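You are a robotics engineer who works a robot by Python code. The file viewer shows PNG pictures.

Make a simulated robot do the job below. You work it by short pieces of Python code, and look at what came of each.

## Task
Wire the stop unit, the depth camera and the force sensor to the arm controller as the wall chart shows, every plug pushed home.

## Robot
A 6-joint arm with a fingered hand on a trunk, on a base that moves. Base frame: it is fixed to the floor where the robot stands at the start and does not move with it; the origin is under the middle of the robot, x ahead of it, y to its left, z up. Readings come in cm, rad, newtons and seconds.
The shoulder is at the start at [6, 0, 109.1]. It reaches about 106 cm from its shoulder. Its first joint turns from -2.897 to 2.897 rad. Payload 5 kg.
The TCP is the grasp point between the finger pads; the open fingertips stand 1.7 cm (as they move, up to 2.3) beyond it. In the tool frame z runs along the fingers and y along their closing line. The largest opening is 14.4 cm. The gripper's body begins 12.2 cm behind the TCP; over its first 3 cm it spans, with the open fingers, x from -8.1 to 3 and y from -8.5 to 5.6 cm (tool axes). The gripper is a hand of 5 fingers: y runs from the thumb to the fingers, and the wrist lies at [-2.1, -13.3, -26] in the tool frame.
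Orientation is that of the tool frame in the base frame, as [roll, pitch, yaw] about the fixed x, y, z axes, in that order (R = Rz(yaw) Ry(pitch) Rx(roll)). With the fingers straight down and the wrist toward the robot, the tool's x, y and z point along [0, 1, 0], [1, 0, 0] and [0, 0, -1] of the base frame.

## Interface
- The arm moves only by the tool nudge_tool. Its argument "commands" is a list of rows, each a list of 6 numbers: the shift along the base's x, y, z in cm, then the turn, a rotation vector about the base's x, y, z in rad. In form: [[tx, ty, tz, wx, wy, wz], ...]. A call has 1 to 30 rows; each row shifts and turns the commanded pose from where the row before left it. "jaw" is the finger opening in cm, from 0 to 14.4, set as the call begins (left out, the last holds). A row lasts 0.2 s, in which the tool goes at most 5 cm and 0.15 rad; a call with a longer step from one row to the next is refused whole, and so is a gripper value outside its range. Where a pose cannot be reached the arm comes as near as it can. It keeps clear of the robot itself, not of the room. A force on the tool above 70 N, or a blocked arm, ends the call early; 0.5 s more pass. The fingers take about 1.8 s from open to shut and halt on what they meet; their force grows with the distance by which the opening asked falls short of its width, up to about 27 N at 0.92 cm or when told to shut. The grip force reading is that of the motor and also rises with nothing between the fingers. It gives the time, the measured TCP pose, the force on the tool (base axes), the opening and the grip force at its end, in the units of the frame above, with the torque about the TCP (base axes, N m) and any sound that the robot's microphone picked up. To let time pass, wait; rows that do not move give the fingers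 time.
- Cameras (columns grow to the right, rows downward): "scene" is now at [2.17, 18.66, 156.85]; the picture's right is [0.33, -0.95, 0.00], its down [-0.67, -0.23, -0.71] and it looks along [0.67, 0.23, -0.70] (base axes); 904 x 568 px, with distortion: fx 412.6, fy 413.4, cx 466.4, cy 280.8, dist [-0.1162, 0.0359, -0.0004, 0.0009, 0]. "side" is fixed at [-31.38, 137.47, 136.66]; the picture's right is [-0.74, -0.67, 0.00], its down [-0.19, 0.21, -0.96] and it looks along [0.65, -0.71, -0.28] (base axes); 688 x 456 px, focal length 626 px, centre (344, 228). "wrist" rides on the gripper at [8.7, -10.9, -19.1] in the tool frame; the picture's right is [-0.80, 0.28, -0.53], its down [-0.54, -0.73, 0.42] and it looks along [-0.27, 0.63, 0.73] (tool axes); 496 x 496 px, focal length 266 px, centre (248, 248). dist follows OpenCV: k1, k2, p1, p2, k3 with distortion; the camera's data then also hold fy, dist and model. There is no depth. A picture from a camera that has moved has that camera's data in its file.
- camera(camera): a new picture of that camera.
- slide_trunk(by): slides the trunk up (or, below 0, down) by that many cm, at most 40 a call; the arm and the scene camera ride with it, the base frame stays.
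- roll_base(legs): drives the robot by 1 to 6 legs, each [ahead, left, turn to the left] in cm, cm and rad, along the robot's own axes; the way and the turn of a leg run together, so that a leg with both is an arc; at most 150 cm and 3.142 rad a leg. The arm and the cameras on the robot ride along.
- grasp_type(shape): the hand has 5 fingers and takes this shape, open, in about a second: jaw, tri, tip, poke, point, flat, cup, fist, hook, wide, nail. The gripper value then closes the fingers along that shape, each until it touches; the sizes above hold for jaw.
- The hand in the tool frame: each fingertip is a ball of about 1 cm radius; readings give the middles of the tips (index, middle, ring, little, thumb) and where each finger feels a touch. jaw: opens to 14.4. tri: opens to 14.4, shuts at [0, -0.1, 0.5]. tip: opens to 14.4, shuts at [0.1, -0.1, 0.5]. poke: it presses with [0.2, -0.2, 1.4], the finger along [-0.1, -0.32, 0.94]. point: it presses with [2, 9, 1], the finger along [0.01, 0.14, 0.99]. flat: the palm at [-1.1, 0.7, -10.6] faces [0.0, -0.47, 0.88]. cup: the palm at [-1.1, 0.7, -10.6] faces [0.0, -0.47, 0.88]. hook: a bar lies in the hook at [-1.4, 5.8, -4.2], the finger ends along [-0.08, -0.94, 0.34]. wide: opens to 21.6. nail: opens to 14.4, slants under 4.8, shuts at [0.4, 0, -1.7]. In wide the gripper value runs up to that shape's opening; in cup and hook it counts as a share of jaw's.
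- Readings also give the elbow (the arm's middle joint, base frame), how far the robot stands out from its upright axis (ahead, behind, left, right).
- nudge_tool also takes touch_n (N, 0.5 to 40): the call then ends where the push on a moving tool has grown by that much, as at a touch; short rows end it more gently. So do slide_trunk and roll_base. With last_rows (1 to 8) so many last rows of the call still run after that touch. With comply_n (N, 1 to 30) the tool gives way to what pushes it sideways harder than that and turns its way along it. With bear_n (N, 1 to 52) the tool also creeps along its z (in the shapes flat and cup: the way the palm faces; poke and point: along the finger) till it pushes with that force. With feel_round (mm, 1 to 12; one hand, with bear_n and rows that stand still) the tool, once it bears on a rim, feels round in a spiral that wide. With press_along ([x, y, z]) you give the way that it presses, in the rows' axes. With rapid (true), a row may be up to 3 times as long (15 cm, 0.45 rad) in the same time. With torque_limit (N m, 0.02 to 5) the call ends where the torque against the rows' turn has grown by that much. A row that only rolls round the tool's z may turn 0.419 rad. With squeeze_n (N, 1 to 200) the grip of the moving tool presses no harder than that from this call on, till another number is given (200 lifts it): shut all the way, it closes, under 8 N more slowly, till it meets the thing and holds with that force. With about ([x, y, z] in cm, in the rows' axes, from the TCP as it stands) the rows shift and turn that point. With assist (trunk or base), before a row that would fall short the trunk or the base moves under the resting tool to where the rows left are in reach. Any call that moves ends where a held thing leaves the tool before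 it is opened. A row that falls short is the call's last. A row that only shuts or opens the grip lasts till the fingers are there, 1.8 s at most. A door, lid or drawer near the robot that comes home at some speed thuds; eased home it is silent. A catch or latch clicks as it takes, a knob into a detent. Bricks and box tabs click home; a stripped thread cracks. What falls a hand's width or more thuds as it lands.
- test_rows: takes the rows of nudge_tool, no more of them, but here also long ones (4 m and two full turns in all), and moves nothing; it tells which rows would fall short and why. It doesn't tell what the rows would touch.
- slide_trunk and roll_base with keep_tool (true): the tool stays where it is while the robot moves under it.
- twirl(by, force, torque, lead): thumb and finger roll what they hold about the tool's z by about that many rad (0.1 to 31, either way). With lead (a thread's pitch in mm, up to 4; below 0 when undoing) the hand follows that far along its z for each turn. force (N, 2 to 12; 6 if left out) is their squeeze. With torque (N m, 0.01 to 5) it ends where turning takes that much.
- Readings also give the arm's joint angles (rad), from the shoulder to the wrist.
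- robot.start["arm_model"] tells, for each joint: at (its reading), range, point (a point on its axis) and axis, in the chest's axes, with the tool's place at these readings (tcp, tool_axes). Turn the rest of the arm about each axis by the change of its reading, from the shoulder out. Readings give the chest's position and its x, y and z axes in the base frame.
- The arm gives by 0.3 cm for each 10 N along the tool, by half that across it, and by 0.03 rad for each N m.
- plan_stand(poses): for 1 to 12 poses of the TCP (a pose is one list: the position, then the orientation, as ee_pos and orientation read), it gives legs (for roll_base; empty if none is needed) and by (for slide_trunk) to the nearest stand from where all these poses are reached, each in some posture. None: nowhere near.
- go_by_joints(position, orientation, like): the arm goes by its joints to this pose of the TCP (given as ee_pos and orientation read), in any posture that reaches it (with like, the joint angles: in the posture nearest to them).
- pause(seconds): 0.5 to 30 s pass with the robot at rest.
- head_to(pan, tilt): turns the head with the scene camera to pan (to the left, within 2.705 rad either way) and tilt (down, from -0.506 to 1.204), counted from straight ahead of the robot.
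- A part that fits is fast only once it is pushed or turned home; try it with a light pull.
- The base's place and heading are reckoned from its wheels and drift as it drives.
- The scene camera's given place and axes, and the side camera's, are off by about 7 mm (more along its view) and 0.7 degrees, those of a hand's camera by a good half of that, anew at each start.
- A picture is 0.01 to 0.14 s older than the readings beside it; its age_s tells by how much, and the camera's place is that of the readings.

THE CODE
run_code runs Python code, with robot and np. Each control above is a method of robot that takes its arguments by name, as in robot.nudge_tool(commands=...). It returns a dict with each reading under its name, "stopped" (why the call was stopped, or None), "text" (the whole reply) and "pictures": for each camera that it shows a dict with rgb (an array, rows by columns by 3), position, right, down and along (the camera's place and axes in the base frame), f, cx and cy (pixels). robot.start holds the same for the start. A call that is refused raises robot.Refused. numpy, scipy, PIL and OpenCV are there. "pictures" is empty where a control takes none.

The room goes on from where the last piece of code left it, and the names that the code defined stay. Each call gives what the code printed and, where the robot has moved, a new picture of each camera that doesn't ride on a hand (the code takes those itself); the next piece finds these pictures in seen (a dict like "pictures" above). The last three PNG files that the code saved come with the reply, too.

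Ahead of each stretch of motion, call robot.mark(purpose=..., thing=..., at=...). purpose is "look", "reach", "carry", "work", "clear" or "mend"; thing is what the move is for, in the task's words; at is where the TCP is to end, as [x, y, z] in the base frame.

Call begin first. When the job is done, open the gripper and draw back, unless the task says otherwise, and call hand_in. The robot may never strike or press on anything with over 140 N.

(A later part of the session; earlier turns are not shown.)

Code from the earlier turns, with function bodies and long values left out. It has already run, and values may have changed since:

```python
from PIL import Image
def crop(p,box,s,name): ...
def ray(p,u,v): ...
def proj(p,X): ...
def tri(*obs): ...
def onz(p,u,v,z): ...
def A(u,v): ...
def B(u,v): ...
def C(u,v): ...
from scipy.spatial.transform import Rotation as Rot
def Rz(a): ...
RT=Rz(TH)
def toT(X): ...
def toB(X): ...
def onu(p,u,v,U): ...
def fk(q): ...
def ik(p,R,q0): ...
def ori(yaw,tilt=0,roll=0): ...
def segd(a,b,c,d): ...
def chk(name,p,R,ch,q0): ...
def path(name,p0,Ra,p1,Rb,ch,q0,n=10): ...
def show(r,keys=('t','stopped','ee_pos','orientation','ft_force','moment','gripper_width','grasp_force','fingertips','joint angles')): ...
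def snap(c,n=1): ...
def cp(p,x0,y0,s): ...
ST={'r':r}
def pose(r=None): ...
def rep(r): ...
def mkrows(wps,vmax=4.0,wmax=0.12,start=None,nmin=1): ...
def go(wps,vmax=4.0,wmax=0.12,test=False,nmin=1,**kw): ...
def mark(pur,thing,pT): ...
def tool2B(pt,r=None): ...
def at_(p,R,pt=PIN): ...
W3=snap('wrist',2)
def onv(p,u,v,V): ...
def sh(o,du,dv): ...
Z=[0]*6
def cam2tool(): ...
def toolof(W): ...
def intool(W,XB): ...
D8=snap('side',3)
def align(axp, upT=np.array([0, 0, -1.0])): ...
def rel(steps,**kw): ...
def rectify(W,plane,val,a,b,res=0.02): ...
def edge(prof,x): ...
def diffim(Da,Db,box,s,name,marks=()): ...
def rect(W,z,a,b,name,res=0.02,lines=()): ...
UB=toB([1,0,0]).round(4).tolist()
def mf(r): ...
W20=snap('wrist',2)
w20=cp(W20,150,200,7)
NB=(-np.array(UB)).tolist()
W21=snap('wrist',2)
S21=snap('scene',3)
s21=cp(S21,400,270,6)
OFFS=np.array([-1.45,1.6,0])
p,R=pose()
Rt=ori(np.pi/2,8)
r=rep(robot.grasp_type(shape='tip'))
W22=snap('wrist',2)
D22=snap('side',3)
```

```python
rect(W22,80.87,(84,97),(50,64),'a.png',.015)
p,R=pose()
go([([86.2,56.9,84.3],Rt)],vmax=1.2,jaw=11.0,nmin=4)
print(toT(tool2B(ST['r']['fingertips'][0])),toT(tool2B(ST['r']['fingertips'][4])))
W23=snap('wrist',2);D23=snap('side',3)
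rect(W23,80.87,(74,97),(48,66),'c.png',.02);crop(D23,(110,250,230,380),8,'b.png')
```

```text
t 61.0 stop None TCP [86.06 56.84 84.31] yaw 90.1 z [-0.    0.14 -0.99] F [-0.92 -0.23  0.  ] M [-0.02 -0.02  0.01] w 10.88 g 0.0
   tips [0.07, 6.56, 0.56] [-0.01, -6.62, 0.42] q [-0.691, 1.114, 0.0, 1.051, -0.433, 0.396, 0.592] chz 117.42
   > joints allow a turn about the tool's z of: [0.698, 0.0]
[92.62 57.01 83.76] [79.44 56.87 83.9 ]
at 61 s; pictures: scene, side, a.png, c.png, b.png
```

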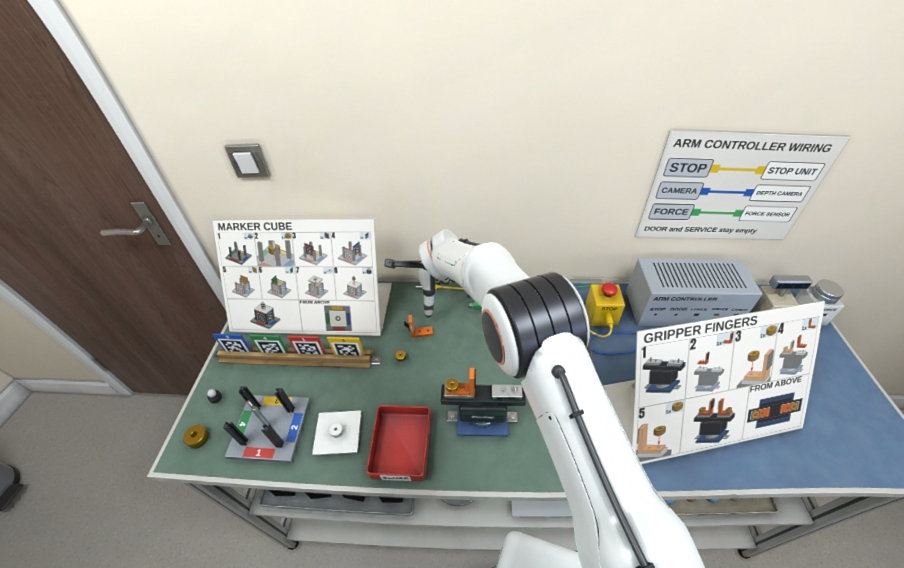

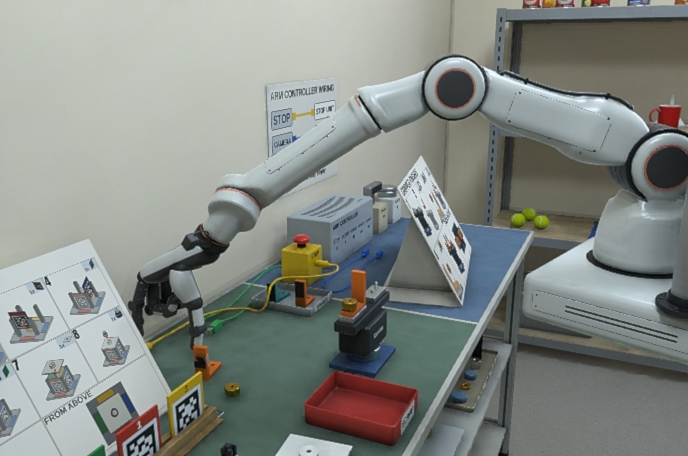

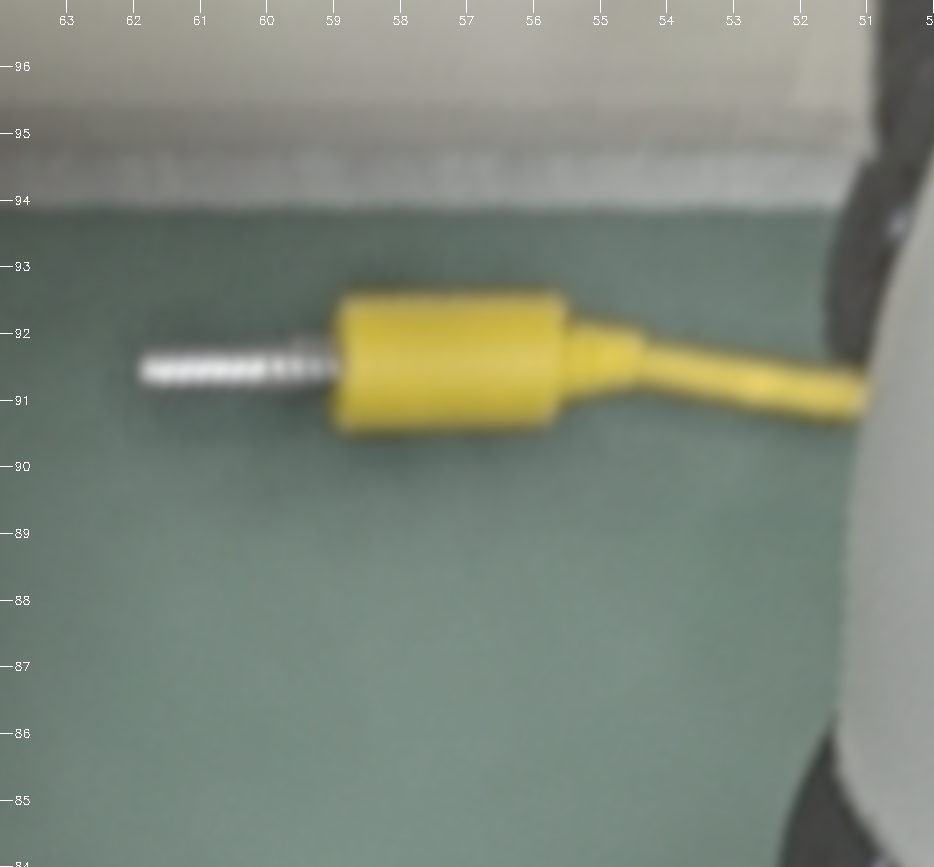

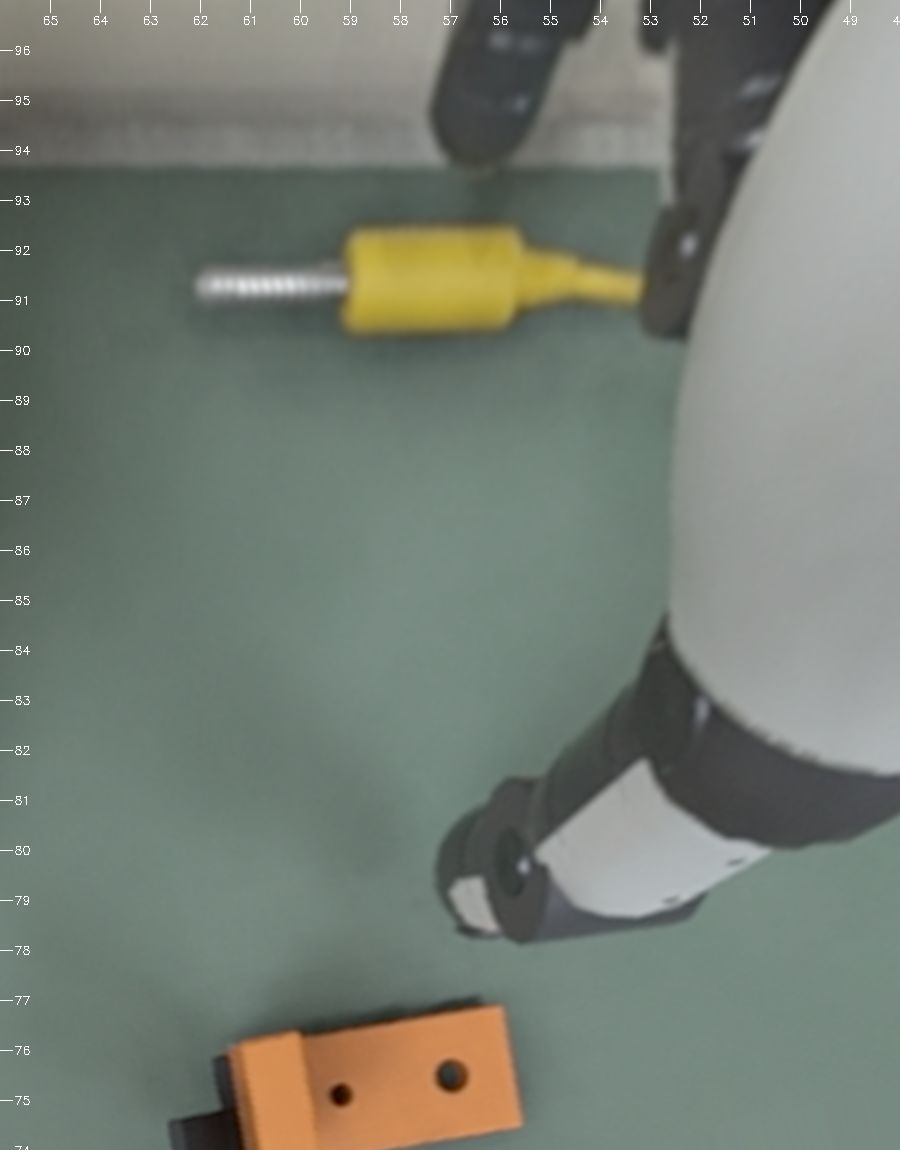

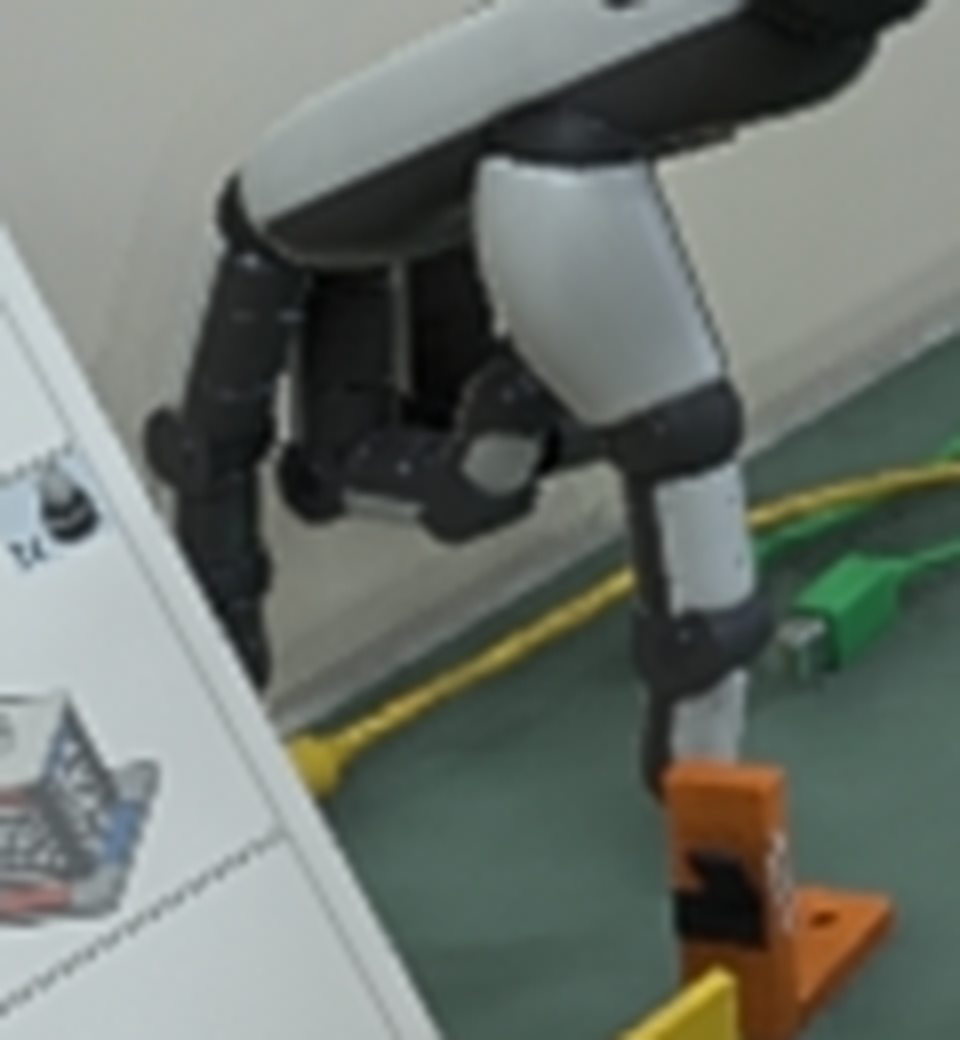

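```python
r=rel([[.2,.05,-.3],[.25,.05,-.35],[.2,.05,-.35],[.1,0,-.35]]+[[0,0,-.3]]*4+[[0,0,-.15]]*4,touch_n=2.5)
print(toT(tool2B(ST['r']['fingertips'][0])),toT(tool2B(ST['r']['fingertips'][4])))
W24=snap('wrist',2)
rect(W24,80.87,(74,97),(48,66),'c.png',.02)
```

```text
t 63.9 stop stopped in row 12: the force on the tool changed by as much as was asked; the commanded pose now lies on the row's line, as far along as the tool got TCP [86.89 56.92 81.61] yaw 90.1 z [-0.    0.14 -0.99] F [-0.32  0.95  1.4 ] M [ 0.01  0.11 -0.02] w 10.91 g 0.0
   tips [0.07, 6.56, 0.56] [-0.01, -6.62, 0.42] q [-0.688, 1.192, 0.0, 0.976, -0.426, 0.396, 0.585] chz 117.41
   > touch: [-, -, -, -, [-0.76, -7.17, 1.47]]
   > joints allow a turn about the tool's z of: [0.698, 0.0]
   > stopped in row 12: the force on the tool changed by as much as was asked; the commanded pose now lies on the row's line, as far along as the tool got
   plug tip [86.26 61.82 82.95]
[93.45 57.09 81.04] [80.27 56.95 81.22]
at 64 s; pictures: scene, side, c.png
```

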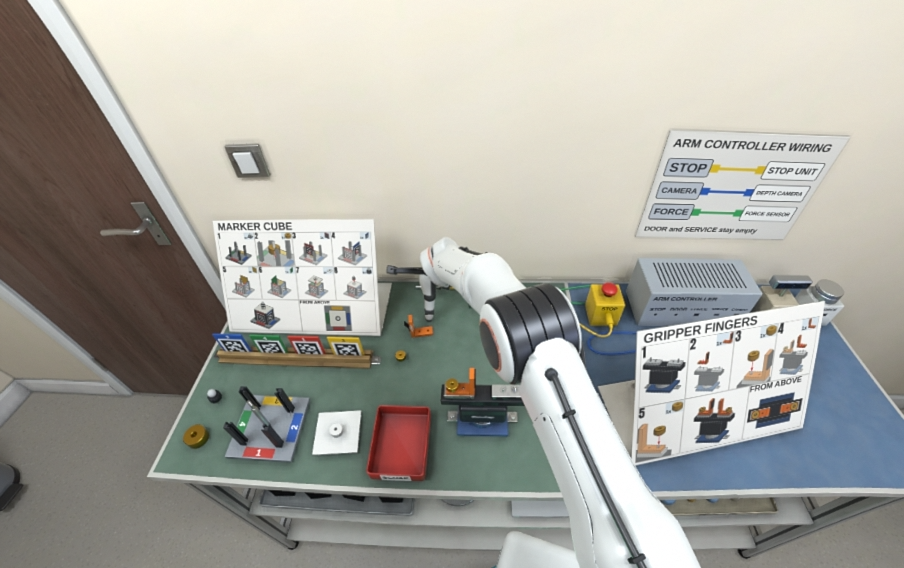

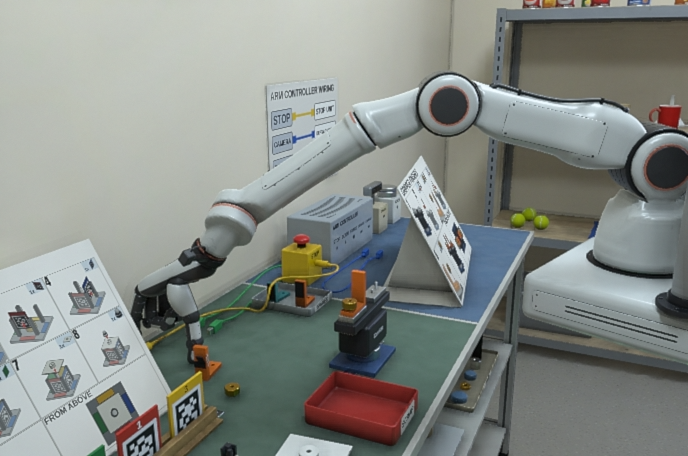

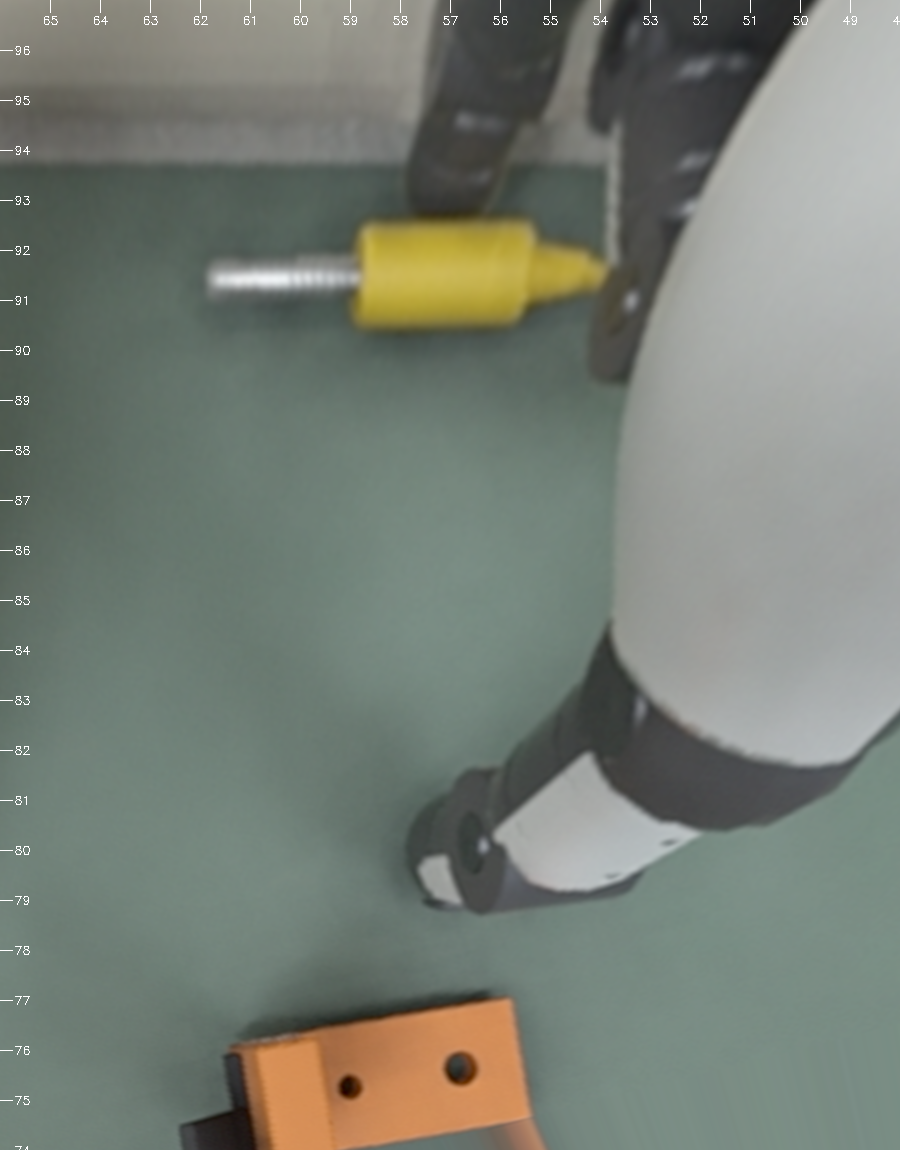

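```python
r=rel([[-.1,0,.15],[-.15,0,.1],[-.15,0,0],[-.1,0,0],[0,0,0]],jaw=3.2,squeeze_n=6)
print(toT(tool2B(ST['r']['fingertips'][0])),toT(tool2B(ST['r']['fingertips'][4])))
W25=snap('wrist',2);D25=snap('side',3)
rect(W25,80.87,(78,95),(49,65),'c.png',.016);crop(D25,(110,250,230,380),8,'b.png')
```

```text
t 65.4 stop None TCP [86.51 56.97 81.89] yaw 90.1 z [-0.    0.14 -0.99] F [-0.31 -0.95  0.  ] M [ 0.02 -0.05  0.04] w 4.09 g 6.1
   tips [0.1, 2.52, 0.51] [-0.05, -3.1, 0.32] q [-0.691, 1.173, 0.0, 1.009, -0.445, 0.379, 0.614] chz 117.42
   > joints allow a turn about the tool's z of: [0.698, 0.0]
   plug tip [85.88 61.87 83.23]
[89.02 57.15 81.4 ] [83.4  56.96 81.57]
at 66 s; pictures: scene, side, c.png, b.png
```

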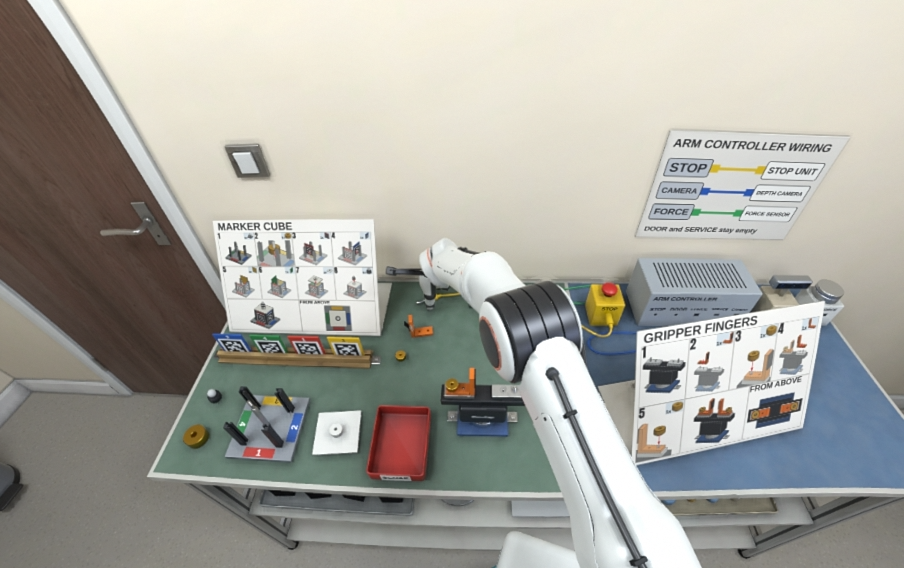

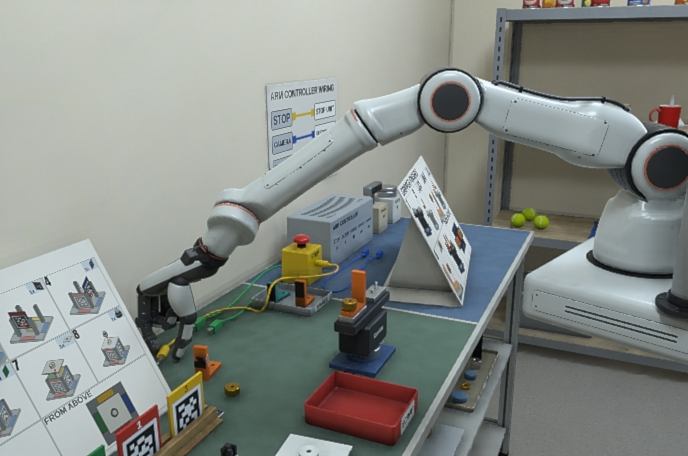

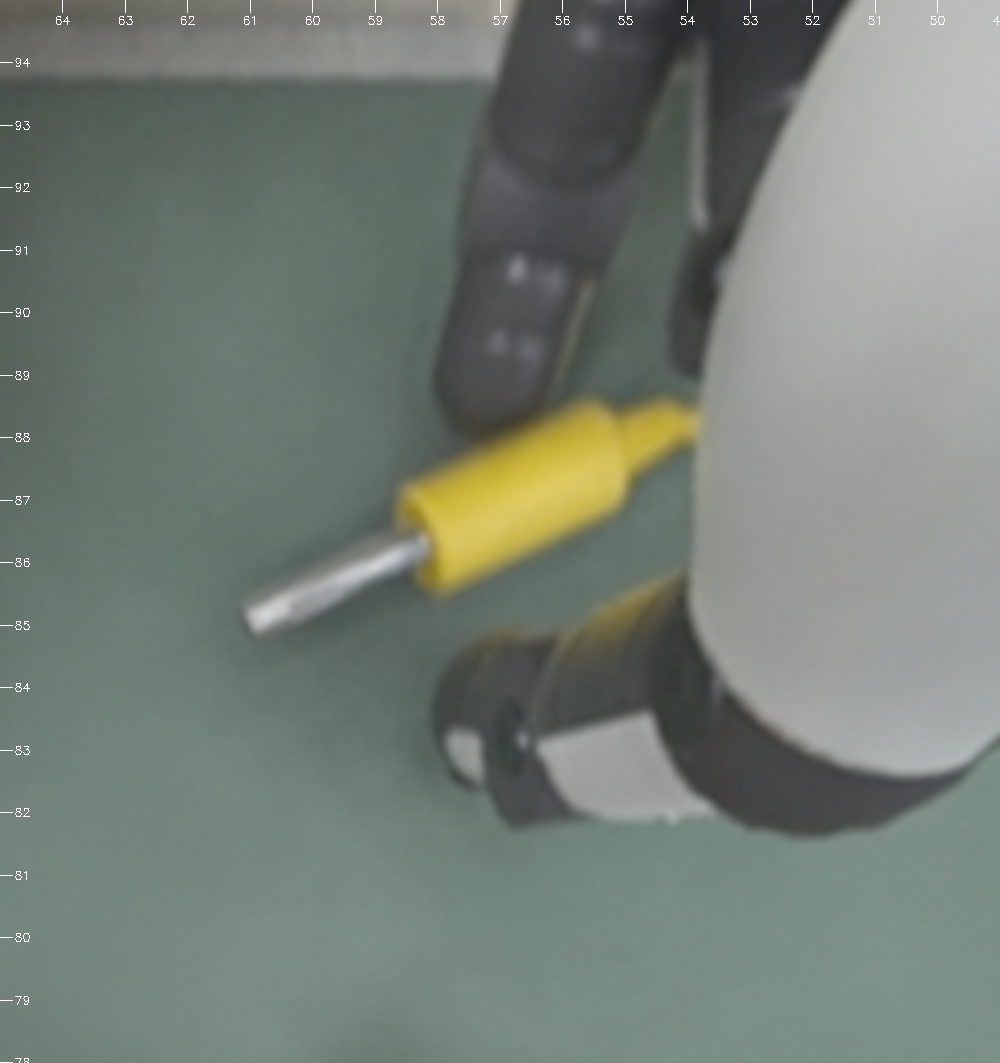

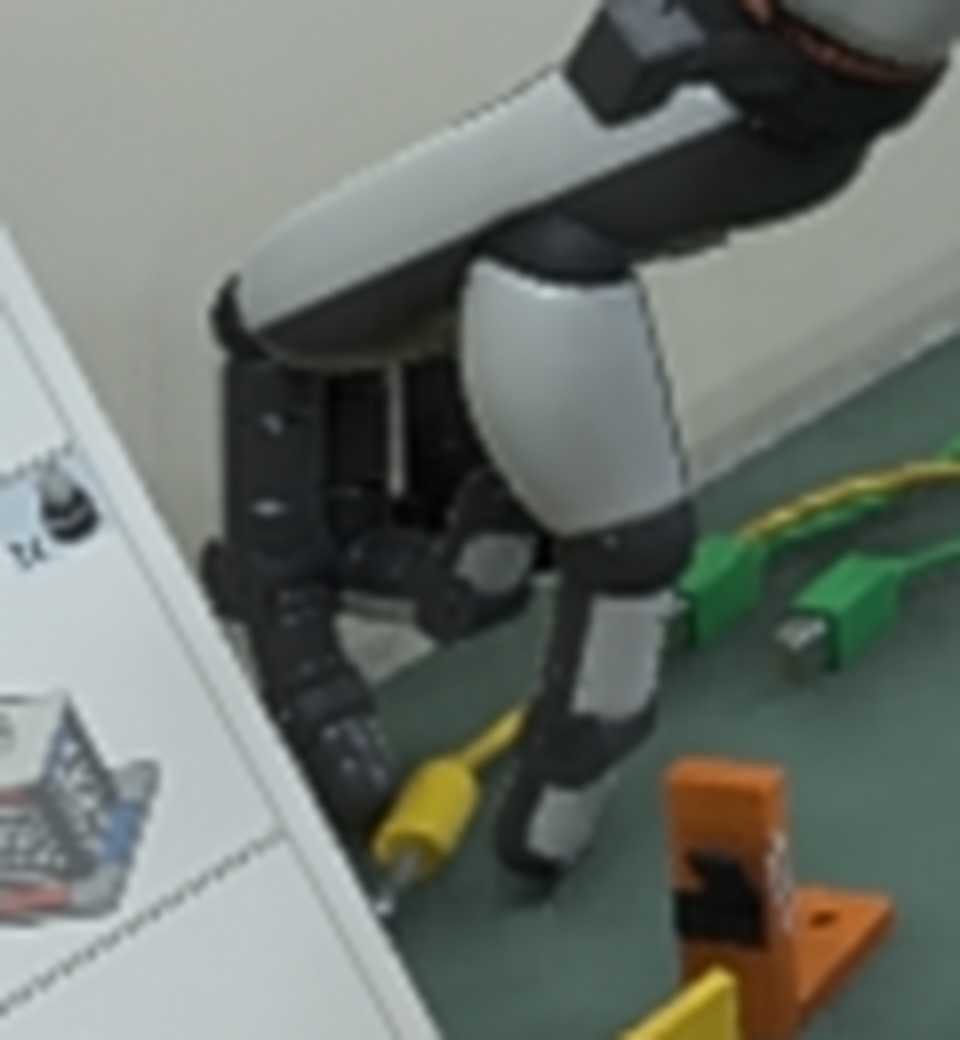

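```python
PT_=np.array([0.03,-0.25,0.42])
Rg=ori(np.radians(114),8)
wp=[at_([87.15,56.62,81.5],Rg,PT_)]
go(wp,vmax=.4,wmax=.08,test=True)
go(wp,vmax=.4,wmax=.08)
print(toT(tool2B(ST['r']['fingertips'][0])),toT(tool2B(ST['r']['fingertips'][4])))
W26=snap('wrist',2)
rect(W26,80.87,(78,95),(49,65),'c.png',.016)
```

```text
8 every row is in reach
fingertips at the last pose, as now bent (base frame): [[67.5, 82.6, 81.3], [66.7, 78.8, 88.3], [67.9, 76.7, 89.2], [69.0, 75.2, 89.8], [63.6, 79.0, 81.4]]
t 68.4 stop None TCP [87.36 56.6  81.71] yaw 113.7 z [-0.06  0.13 -0.99] F [ 0.57  0.45 -0.4 ] M [ 0.02  0.03 -0.02] w 3.48 g 0.0
   tips [0.03, 2.54, 0.51] [-0.04, -2.7, 0.44] q [-0.604, 1.265, 0.0, 0.829, 0.314, 0.524, -0.562] chz 117.41
   > joints allow a turn about the tool's z of: [0.0, -0.349]
[89.65 57.71 81.21] [84.88 55.53 81.27]
at 68 s; pictures: scene, side, c.png
```

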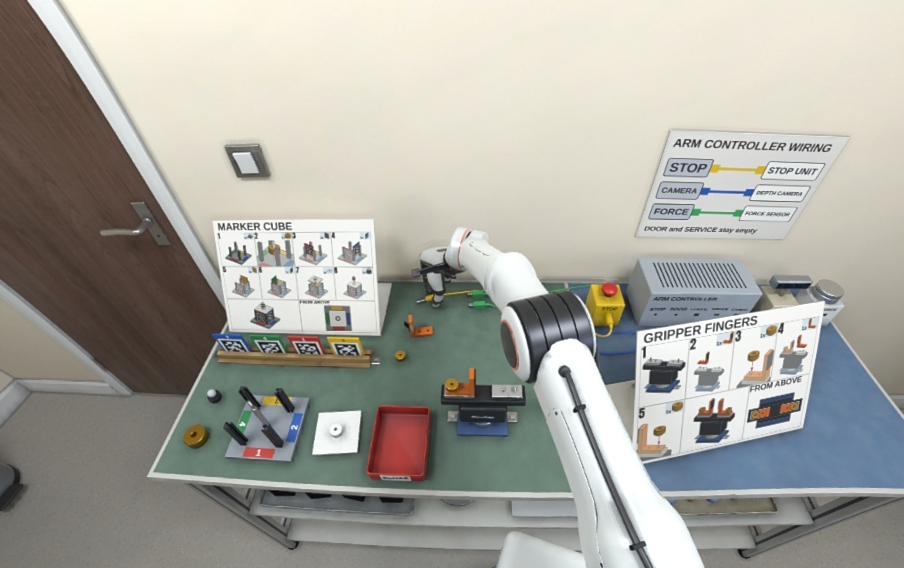

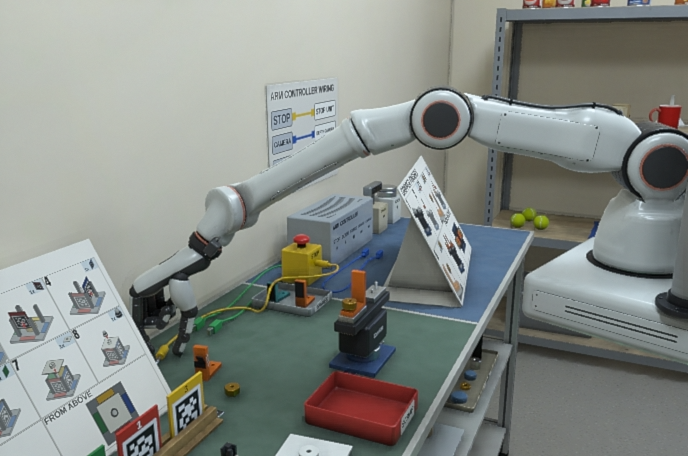

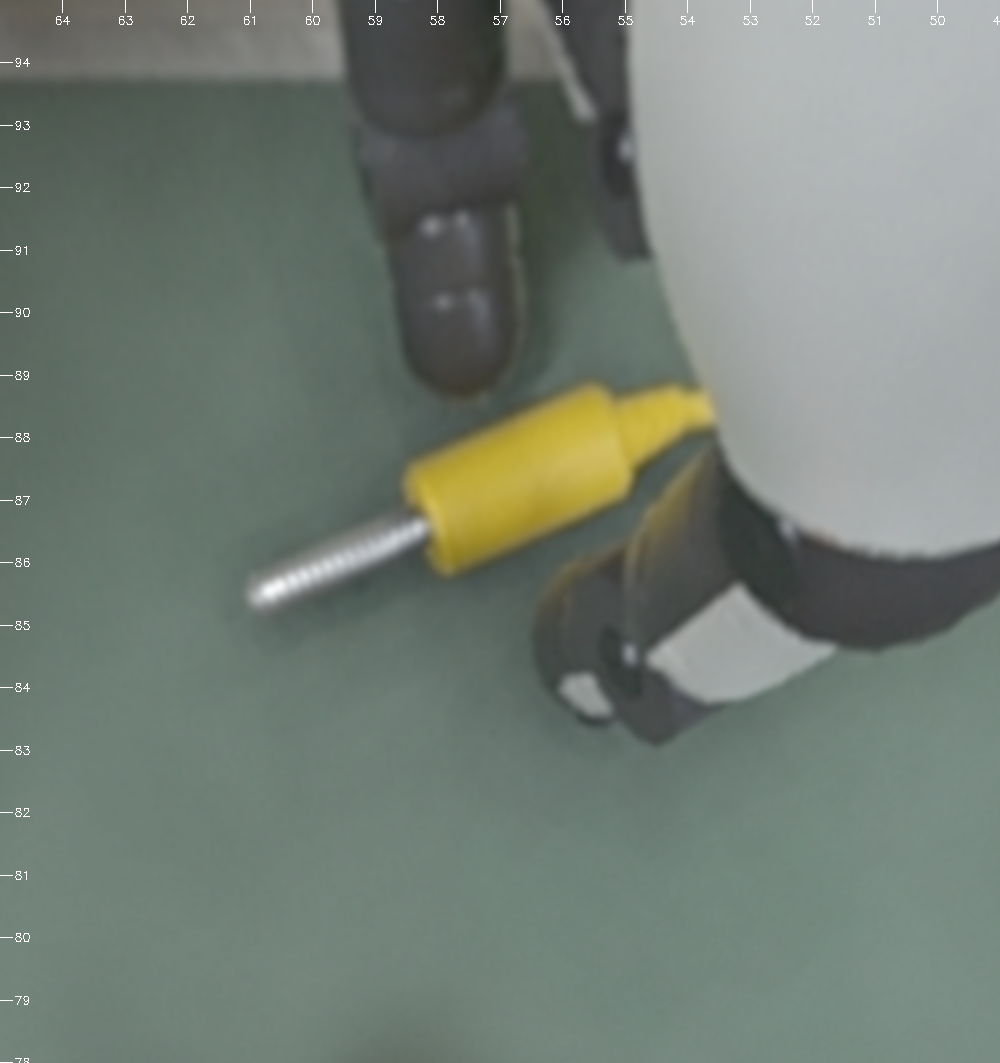

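```python
r=rep(robot.nudge_tool(commands=[Z]*2,bear_n=1.5,press_along=[0,0,-1]))
r=rep(robot.nudge_tool(commands=[Z]*4,jaw=0,squeeze_n=7,bear_n=1.5,press_along=[0,0,-1]))
W27=snap('wrist',2);r27=r
a=rect(W27,80.87,(82,92),(52,63),None,.016)
Image.fromarray(a).save('a.png')
```

```text
t 69.3 stop None TCP [87.38 56.61 81.68] yaw 113.7 z [-0.06  0.13 -0.99] F [ 0.67 -0.22  1.8 ] M [-0.01 -0.01  0.03] w 3.48 g 0.0
   tips [0.03, 2.54, 0.51] [-0.04, -2.7, 0.44] q [-0.604, 1.265, 0.0, 0.829, 0.316, 0.524, -0.562] chz 117.42
   > mean force: [-0.18, 0.06, -0.29]
   > touch: [-, -, -, -, [-0.87, -2.97, 1.6]]
   > joints allow a turn about the tool's z of: [0.0, -0.349]
t 71.6 stop None TCP [87.38 56.57 81.73] yaw 113.7 z [-0.06  0.13 -0.99] F [-0.83  0.37  1.5 ] M [ 0.02 -0.01 -0.02] w 0.96 g 7.0
   tips [0.16, 1.41, 0.65] [0.03, -1.74, 0.38] q [-0.604, 1.264, 0.0, 0.831, 0.316, 0.524, -0.562] chz 117.42
   > mean force: [-0.19, -0.24, 1.42]
   > touch: [[0.09, 0.62, 0.78], -, -, -, [-0.02, -0.86, 0.71]]
   > joints allow a turn about the tool's z of: [0.0, -0.349]
at 72 s; pictures: scene, side, a.png
```

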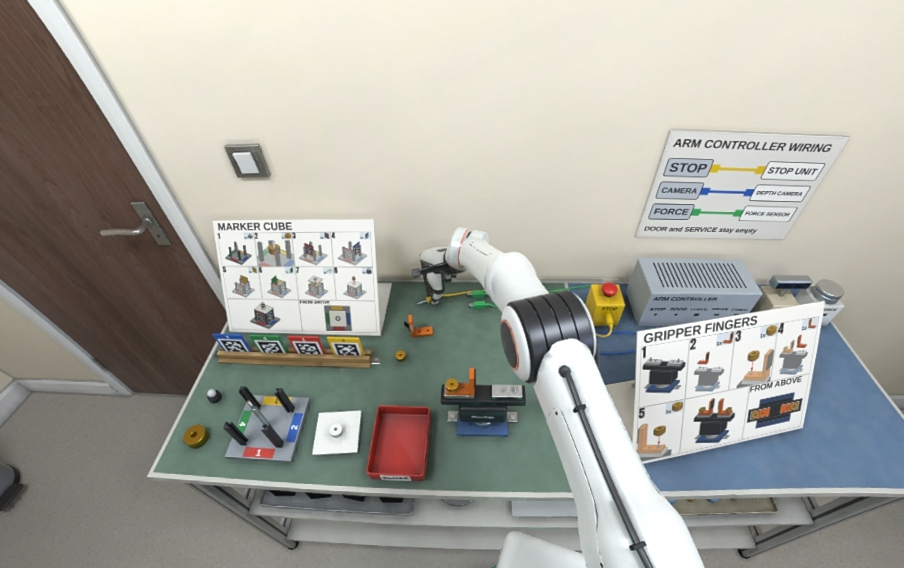

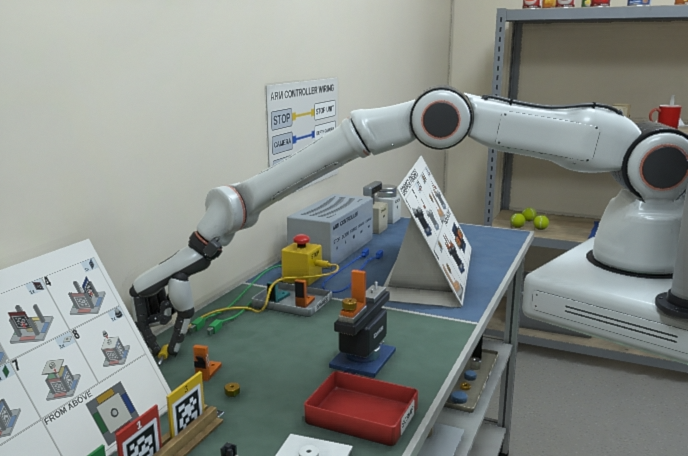

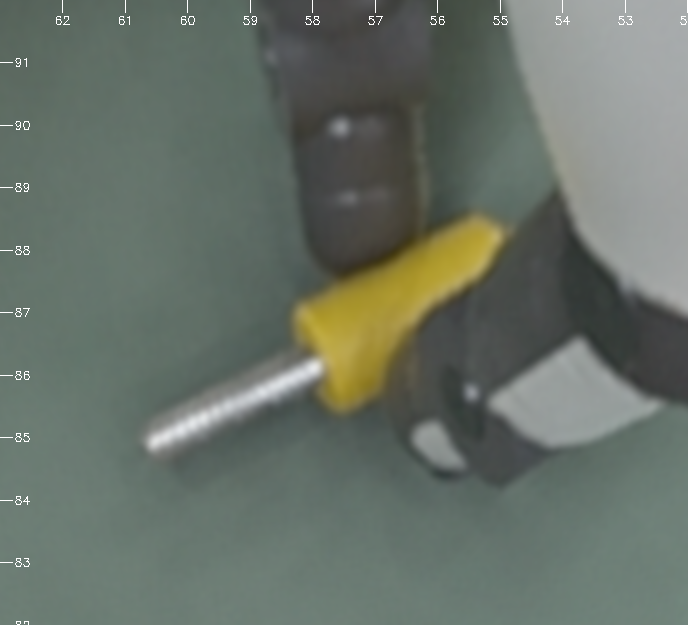

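```python
a=intool(W27,toB([84.82,60.68,80.87]));b=intool(W27,toB([86.13,57.95,80.87]))
TIP=a;AXP=(a-b)/np.linalg.norm(a-b);print(TIP,b,AXP)
HAND=[((-2.1,-13.3,-26),5.3),((-2.1,-10.9,-22.8),4.6),((-2.1,-8.3,-19.3),4.2),((-2.1,-5.5,-16.3),3.6),((0.8,-3,-14.5),2.4),((-5.5,-3,-14.5),2.6),((1,0.5,-13),2.3),((-6,0.5,-13),2.2),((1.4,4,-11.3),1.9),((-2.5,4,-11.3),1.9),((-6.3,3.5,-11.5),1.9),((-6.3,4,-7.5),1.8),((-3.8,4.2,-6.5),1.6),((-1.4,4.2,-6),1.6),((-5.3,-1,-8.5),1.4),((8.7,-10.9,-19.1),2.3),((5,-10,-19.5),1.5)]
TIPS={'tip':[((0.8,-2.5,-10),2.7),((0.3,-4.0,-6),1.7),((0.1,-3.3,-2.3),1.4),((0.7,4.6,-5),1.8),((0.3,3,-2),1.4)],'nail':[((0.8,-3,-10.5),2.7),((0.5,-5.6,-7.5),1.7),((0.3,-5.0,-2.5),1.5),((0.9,5.6,-5.5),1.9),((0.5,3.8,-2.8),1.4)]}
OB={'shift':np.zeros(3)}
def dbox(P,lo,hi): 
    return np.linalg.norm(np.maximum(np.maximum(np.array(lo)-P,P-np.array(hi)),0),axis=-1)
def cardpts():
    TL,TR,BL,BR=np.array([56.2,15.6,107.2]),np.array([63.9,-26,107.2]),np.array([41.3,12.7,81]),np.array([48.9,-28.8,81])
    s,t=np.meshgrid(np.linspace(0,1,45),np.linspace(0,1,16));s=s.reshape(-1,1);t=t.reshape(-1,1)
    P=(TL*(1-s)+TR*s)*t+(BL*(1-s)+BR*s)*(1-t)
    G=[]
    for f in (0.2,0.8):
        top=(TL*(1-f)+TR*f)*.85+(BL*(1-f)+BR*f)*.15;foot=BL*(1-f)+BR*f+np.array([18.5,3.4,-.8])
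        G+= [top*(1-k)+foot*k for k in np.linspace(0,1,24)]
    return np.r_[P,np.array(G)]
CP=cardpts()
def chestT(r=None):
    r=r or ST['r'];return toT(r['chest position']),RT.T@np.array(r['chest axes']).T
def clear(p,R,shape='tip',q0=None,ch=None):
    cp_,cR=ch or chestT()
    q,e=ik(cR.T@(np.array(p)-cp_),cR.T@R,ST['r']['joint angles'] if q0 is None else q0)
    J=fk(q)[2]@cR.T+cp_
    L=HAND+TIPS[shape];P=np.array([np.array(p)+R@np.array(c,float) for c,_ in L]);rad=np.array([x for _,x in L])
    F=np.array([J[5]*(1-s)+J[4]*s for s in np.linspace(.15,1,14)]);P=np.r_[P,F];rad=np.r_[rad,np.full(14,4.2)]
    P=P-OB['shift']
    d=np.linalg.norm(P[:,None]-CP[None],axis=2).min(1)-rad
    dc=np.minimum.reduce([dbox(P,(78.4,-28.2,80),(91.6,1.4,92.9)),dbox(P,(78.4,7,80),(86.2,14.7,88.4)),dbox(P,(80.2,8.8,88),(84.4,13,91.5)),dbox(P,(78.4,-41,80),(86,-33,88.4)),dbox(P,(80,-43,88),(85,-31,94)),dbox(P,(78.4,-54,80),(86,-46,88.4)),dbox(P,(79,-53.5,88),(85.5,-46.5,92))])-rad
    return q,round(e,3),(round(d.min(),1),int(d.argmin())),(round(dc.min(),1),int(dc.argmin())),round((95.6-P[:,0]-rad).min(),1)
def trace(wps,shape='tip',ch=None,start=None,q0=None,every=2,**kw):
    rows=np.array(mkrows(wps,start=start,**kw));p,R=start or pose();q=q0
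    for i,w in enumerate(rows):
        p=p+toT(w[:3]);R=Rot.from_rotvec(toT(w[3:])).as_matrix()@R
        o=clear(p,R,shape,q,ch);q=o[0]
        if i%every==0 or i==len(rows)-1: print(i,p.round(1),o[0].round(2),'err',o[1],'card',*o[2],'box',*o[3],'wall',o[4])
    return q
Ri=align(AXP)
wp=[([86.5,55.5,87],ori(np.radians(110),8)),([83,47,96],ori(np.radians(80),8)),([77,30,100],ori(np.radians(35),8)),([70.5,8,94],Ri)]
trace(wp+[at_([77.3,-2,84.8],Ri,TIP),at_([81.4,-2,84.8],Ri,TIP)])
go(wp,test=True)
```

```text
[ 4.57 -0.63  1.64] [ 1.57 -0.53  1.22] [ 0.99 -0.03  0.14]
0 [87.2 56.4 83.2] [-0.6   1.22  0.    0.87  0.3   0.52 -0.53] err 0.0 card 23.8 33 box 32.0 0 wall 0.1
2 [85.9 54.5 89.1] [-0.61  1.02  0.    1.09  0.13  0.45 -0.23] err 0.0 card 26.5 30 box 32.3 5 wall 2.1
4 [84.4 50.8 93.6] [-0.61  0.85  0.    1.28 -0.25  0.41  0.33] err 0.0 card 28.1 27 box 29.5 11 wall 4.8
6 [82.8 46.4 96.3] [-0.61  0.74  0.    1.41 -0.62  0.46  0.83] err 0.0 card 28.5 24 box 26.0 11 wall 6.5
8 [81.1 41.9 98. ] [-0.6   0.65  0.    1.51 -0.86  0.58  1.16] err 0.0 card 25.9 5 box 22.6 11 wall 8.5
10 [79.3 37.  99.3] [-0.58  0.59  0.    1.57 -0.98  0.71  1.37] err 0.0 card 21.8 5 box 19.7 11 wall 10.9
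12 [ 77.5  31.5 100. ] [-0.54  0.56  0.    1.61 -1.06  0.85  1.52] err 0.0 card 17.2 7 box 17.6 11 wall 13.5
14 [75.2 25.1 99.5] [-0.47  0.53  0.    1.66 -1.1   0.94  1.64] err 0.0 card 12.0 7 box 12.8 21 wall 16.6
16 [72.5 17.6 97.6] [-0.38  0.53  0.    1.72 -1.13  0.98  1.76] err 0.0 card 6.8 7 box 9.5 21 wall 17.7
18 [70.6 10.2 94.9] [-0.27  0.59  0.    1.7  -1.15  1.02  1.86] err 0.0 card 3.3 7 box 9.0 21 wall 17.1
20 [70.8  2.9 90.5] [-0.16  0.71  0.    1.63 -1.17  0.95  1.9 ] err 0.0 card 3.6 5 box 6.3 21 wall 16.2
22 [72.4 -2.4 85.8] [-0.07  0.85  0.    1.51 -1.19  0.88  1.9 ] err 0.0 card 5.2 1 box 4.4 20 wall 14.7
24 [76.6 -2.5 85.8] [-0.09  0.95  0.    1.32 -1.14  0.95  1.78] err 0.0 card 8.3 24 box 0.1 20 wall 10.4
21 every row is in reach
fingertips at the last pose, as now bent (base frame): [[65.1, 28.1, 93.4], [62.2, 29.2, 101.6], [59.8, 28.9, 102.3], [58.1, 28.5, 102.9], [64.1, 31.0, 93.6]]
at 72 s; pictures: scene, side
```

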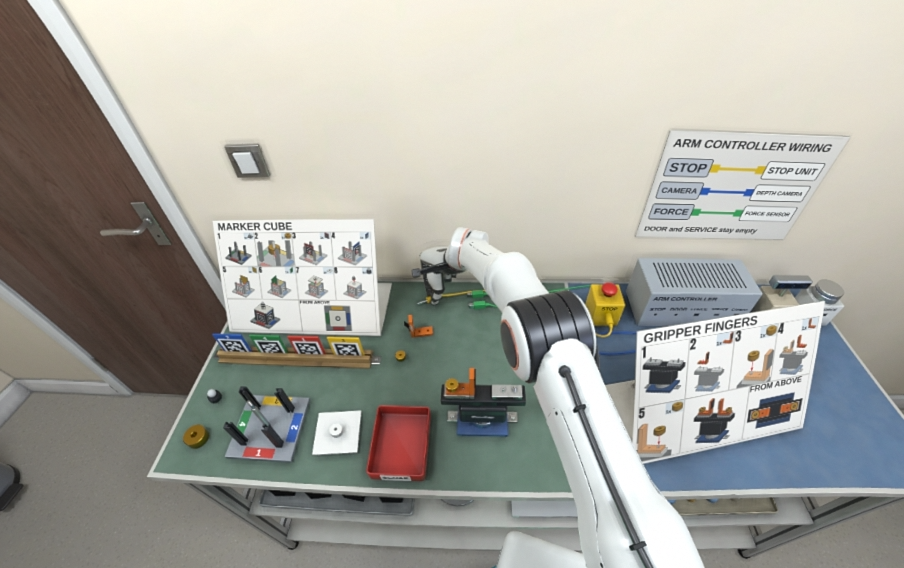

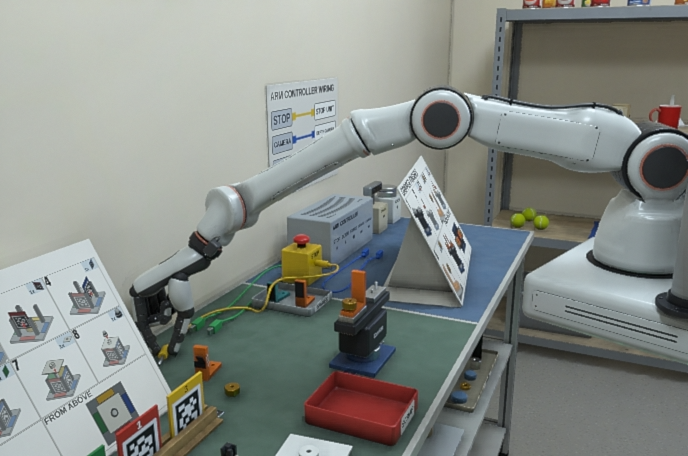

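```python
mark('carry','second yellow plug to the controller STOP socket',[72.6,-2.5,85.8])
r=rel([[0,0,.25],[-.05,0,.5],[-.1,-.05,.8],[-.1,-.1,.8]],jaw=0,squeeze_n=24)
wp=[([86.3,55.3,88],ori(np.radians(108),8)),([83,47,96],ori(np.radians(82),8)),([77,30,100],ori(np.radians(48),8)),([71.3,7,94],ori(np.radians(20),8))]
print(clear(*wp[-1]))
assert r['grasp_force']>5 and r['gripper_width']>.5
go(wp,vmax=3.8,wmax=.11)
W28=snap('wrist',4);D28=snap('side',3);crop(W28,(0,0,496,496),2,'a.png');crop(D28,(220,200,400,340),7,'c.png')
im,A_,B_=rectify(W28,'u',78.4,(80,93.5),(-30,16),.035);Image.fromarray(im[::-1,::-1].astype(np.uint8)).save('b.png')
```

```text
t 72.9 stop None TCP [87.33 56.54 84.2 ] yaw 113.7 z [-0.06  0.13 -0.99] F [-0.35  0.22  0.2 ] M [ 0.04 -0.01  0.02] w 1.02 g 24.1
   tips [0.19, 1.22, 0.51] [-0.02, -1.62, 0.41] q [-0.602, 1.208, 0.0, 0.874, 0.304, 0.536, -0.557] chz 117.41
   > touch: [[0.14, 0.58, 0.67], -, -, -, [-0.03, -0.9, 0.68]]
   > joints allow a turn about the tool's z of: [0.0, -0.524]
   plug tip [84.84 60.63 83.22]
(array([-0.17,  0.55,  0.  ,  1.79, -1.19,  0.69,  1.75]), np.float64(0.0), (np.float64(2.8), 5), (np.float64(6.0), 21), np.float64(20.1))
t 77.4 stop None TCP [71.14  7.04 93.8 ] yaw 20.2 z [ 0.13  0.05 -0.99] F [0.44 0.7  0.4 ] M [-0.    0.02 -0.04] w 1.01 g 24.0
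   tips [0.19, 1.22, 0.51] [-0.02, -1.62, 0.41] q [-0.168, 0.553, 0.0, 1.803, -1.208, 0.674, 1.773] chz 117.66
   > touch: [[0.09, 0.58, 0.67], -, -, -, [0.11, -0.87, 0.71]]
   > joints allow a turn about the tool's z of: [2.967, -0.524]
at 77 s; pictures: scene, side, a.png, c.png, b.png
```

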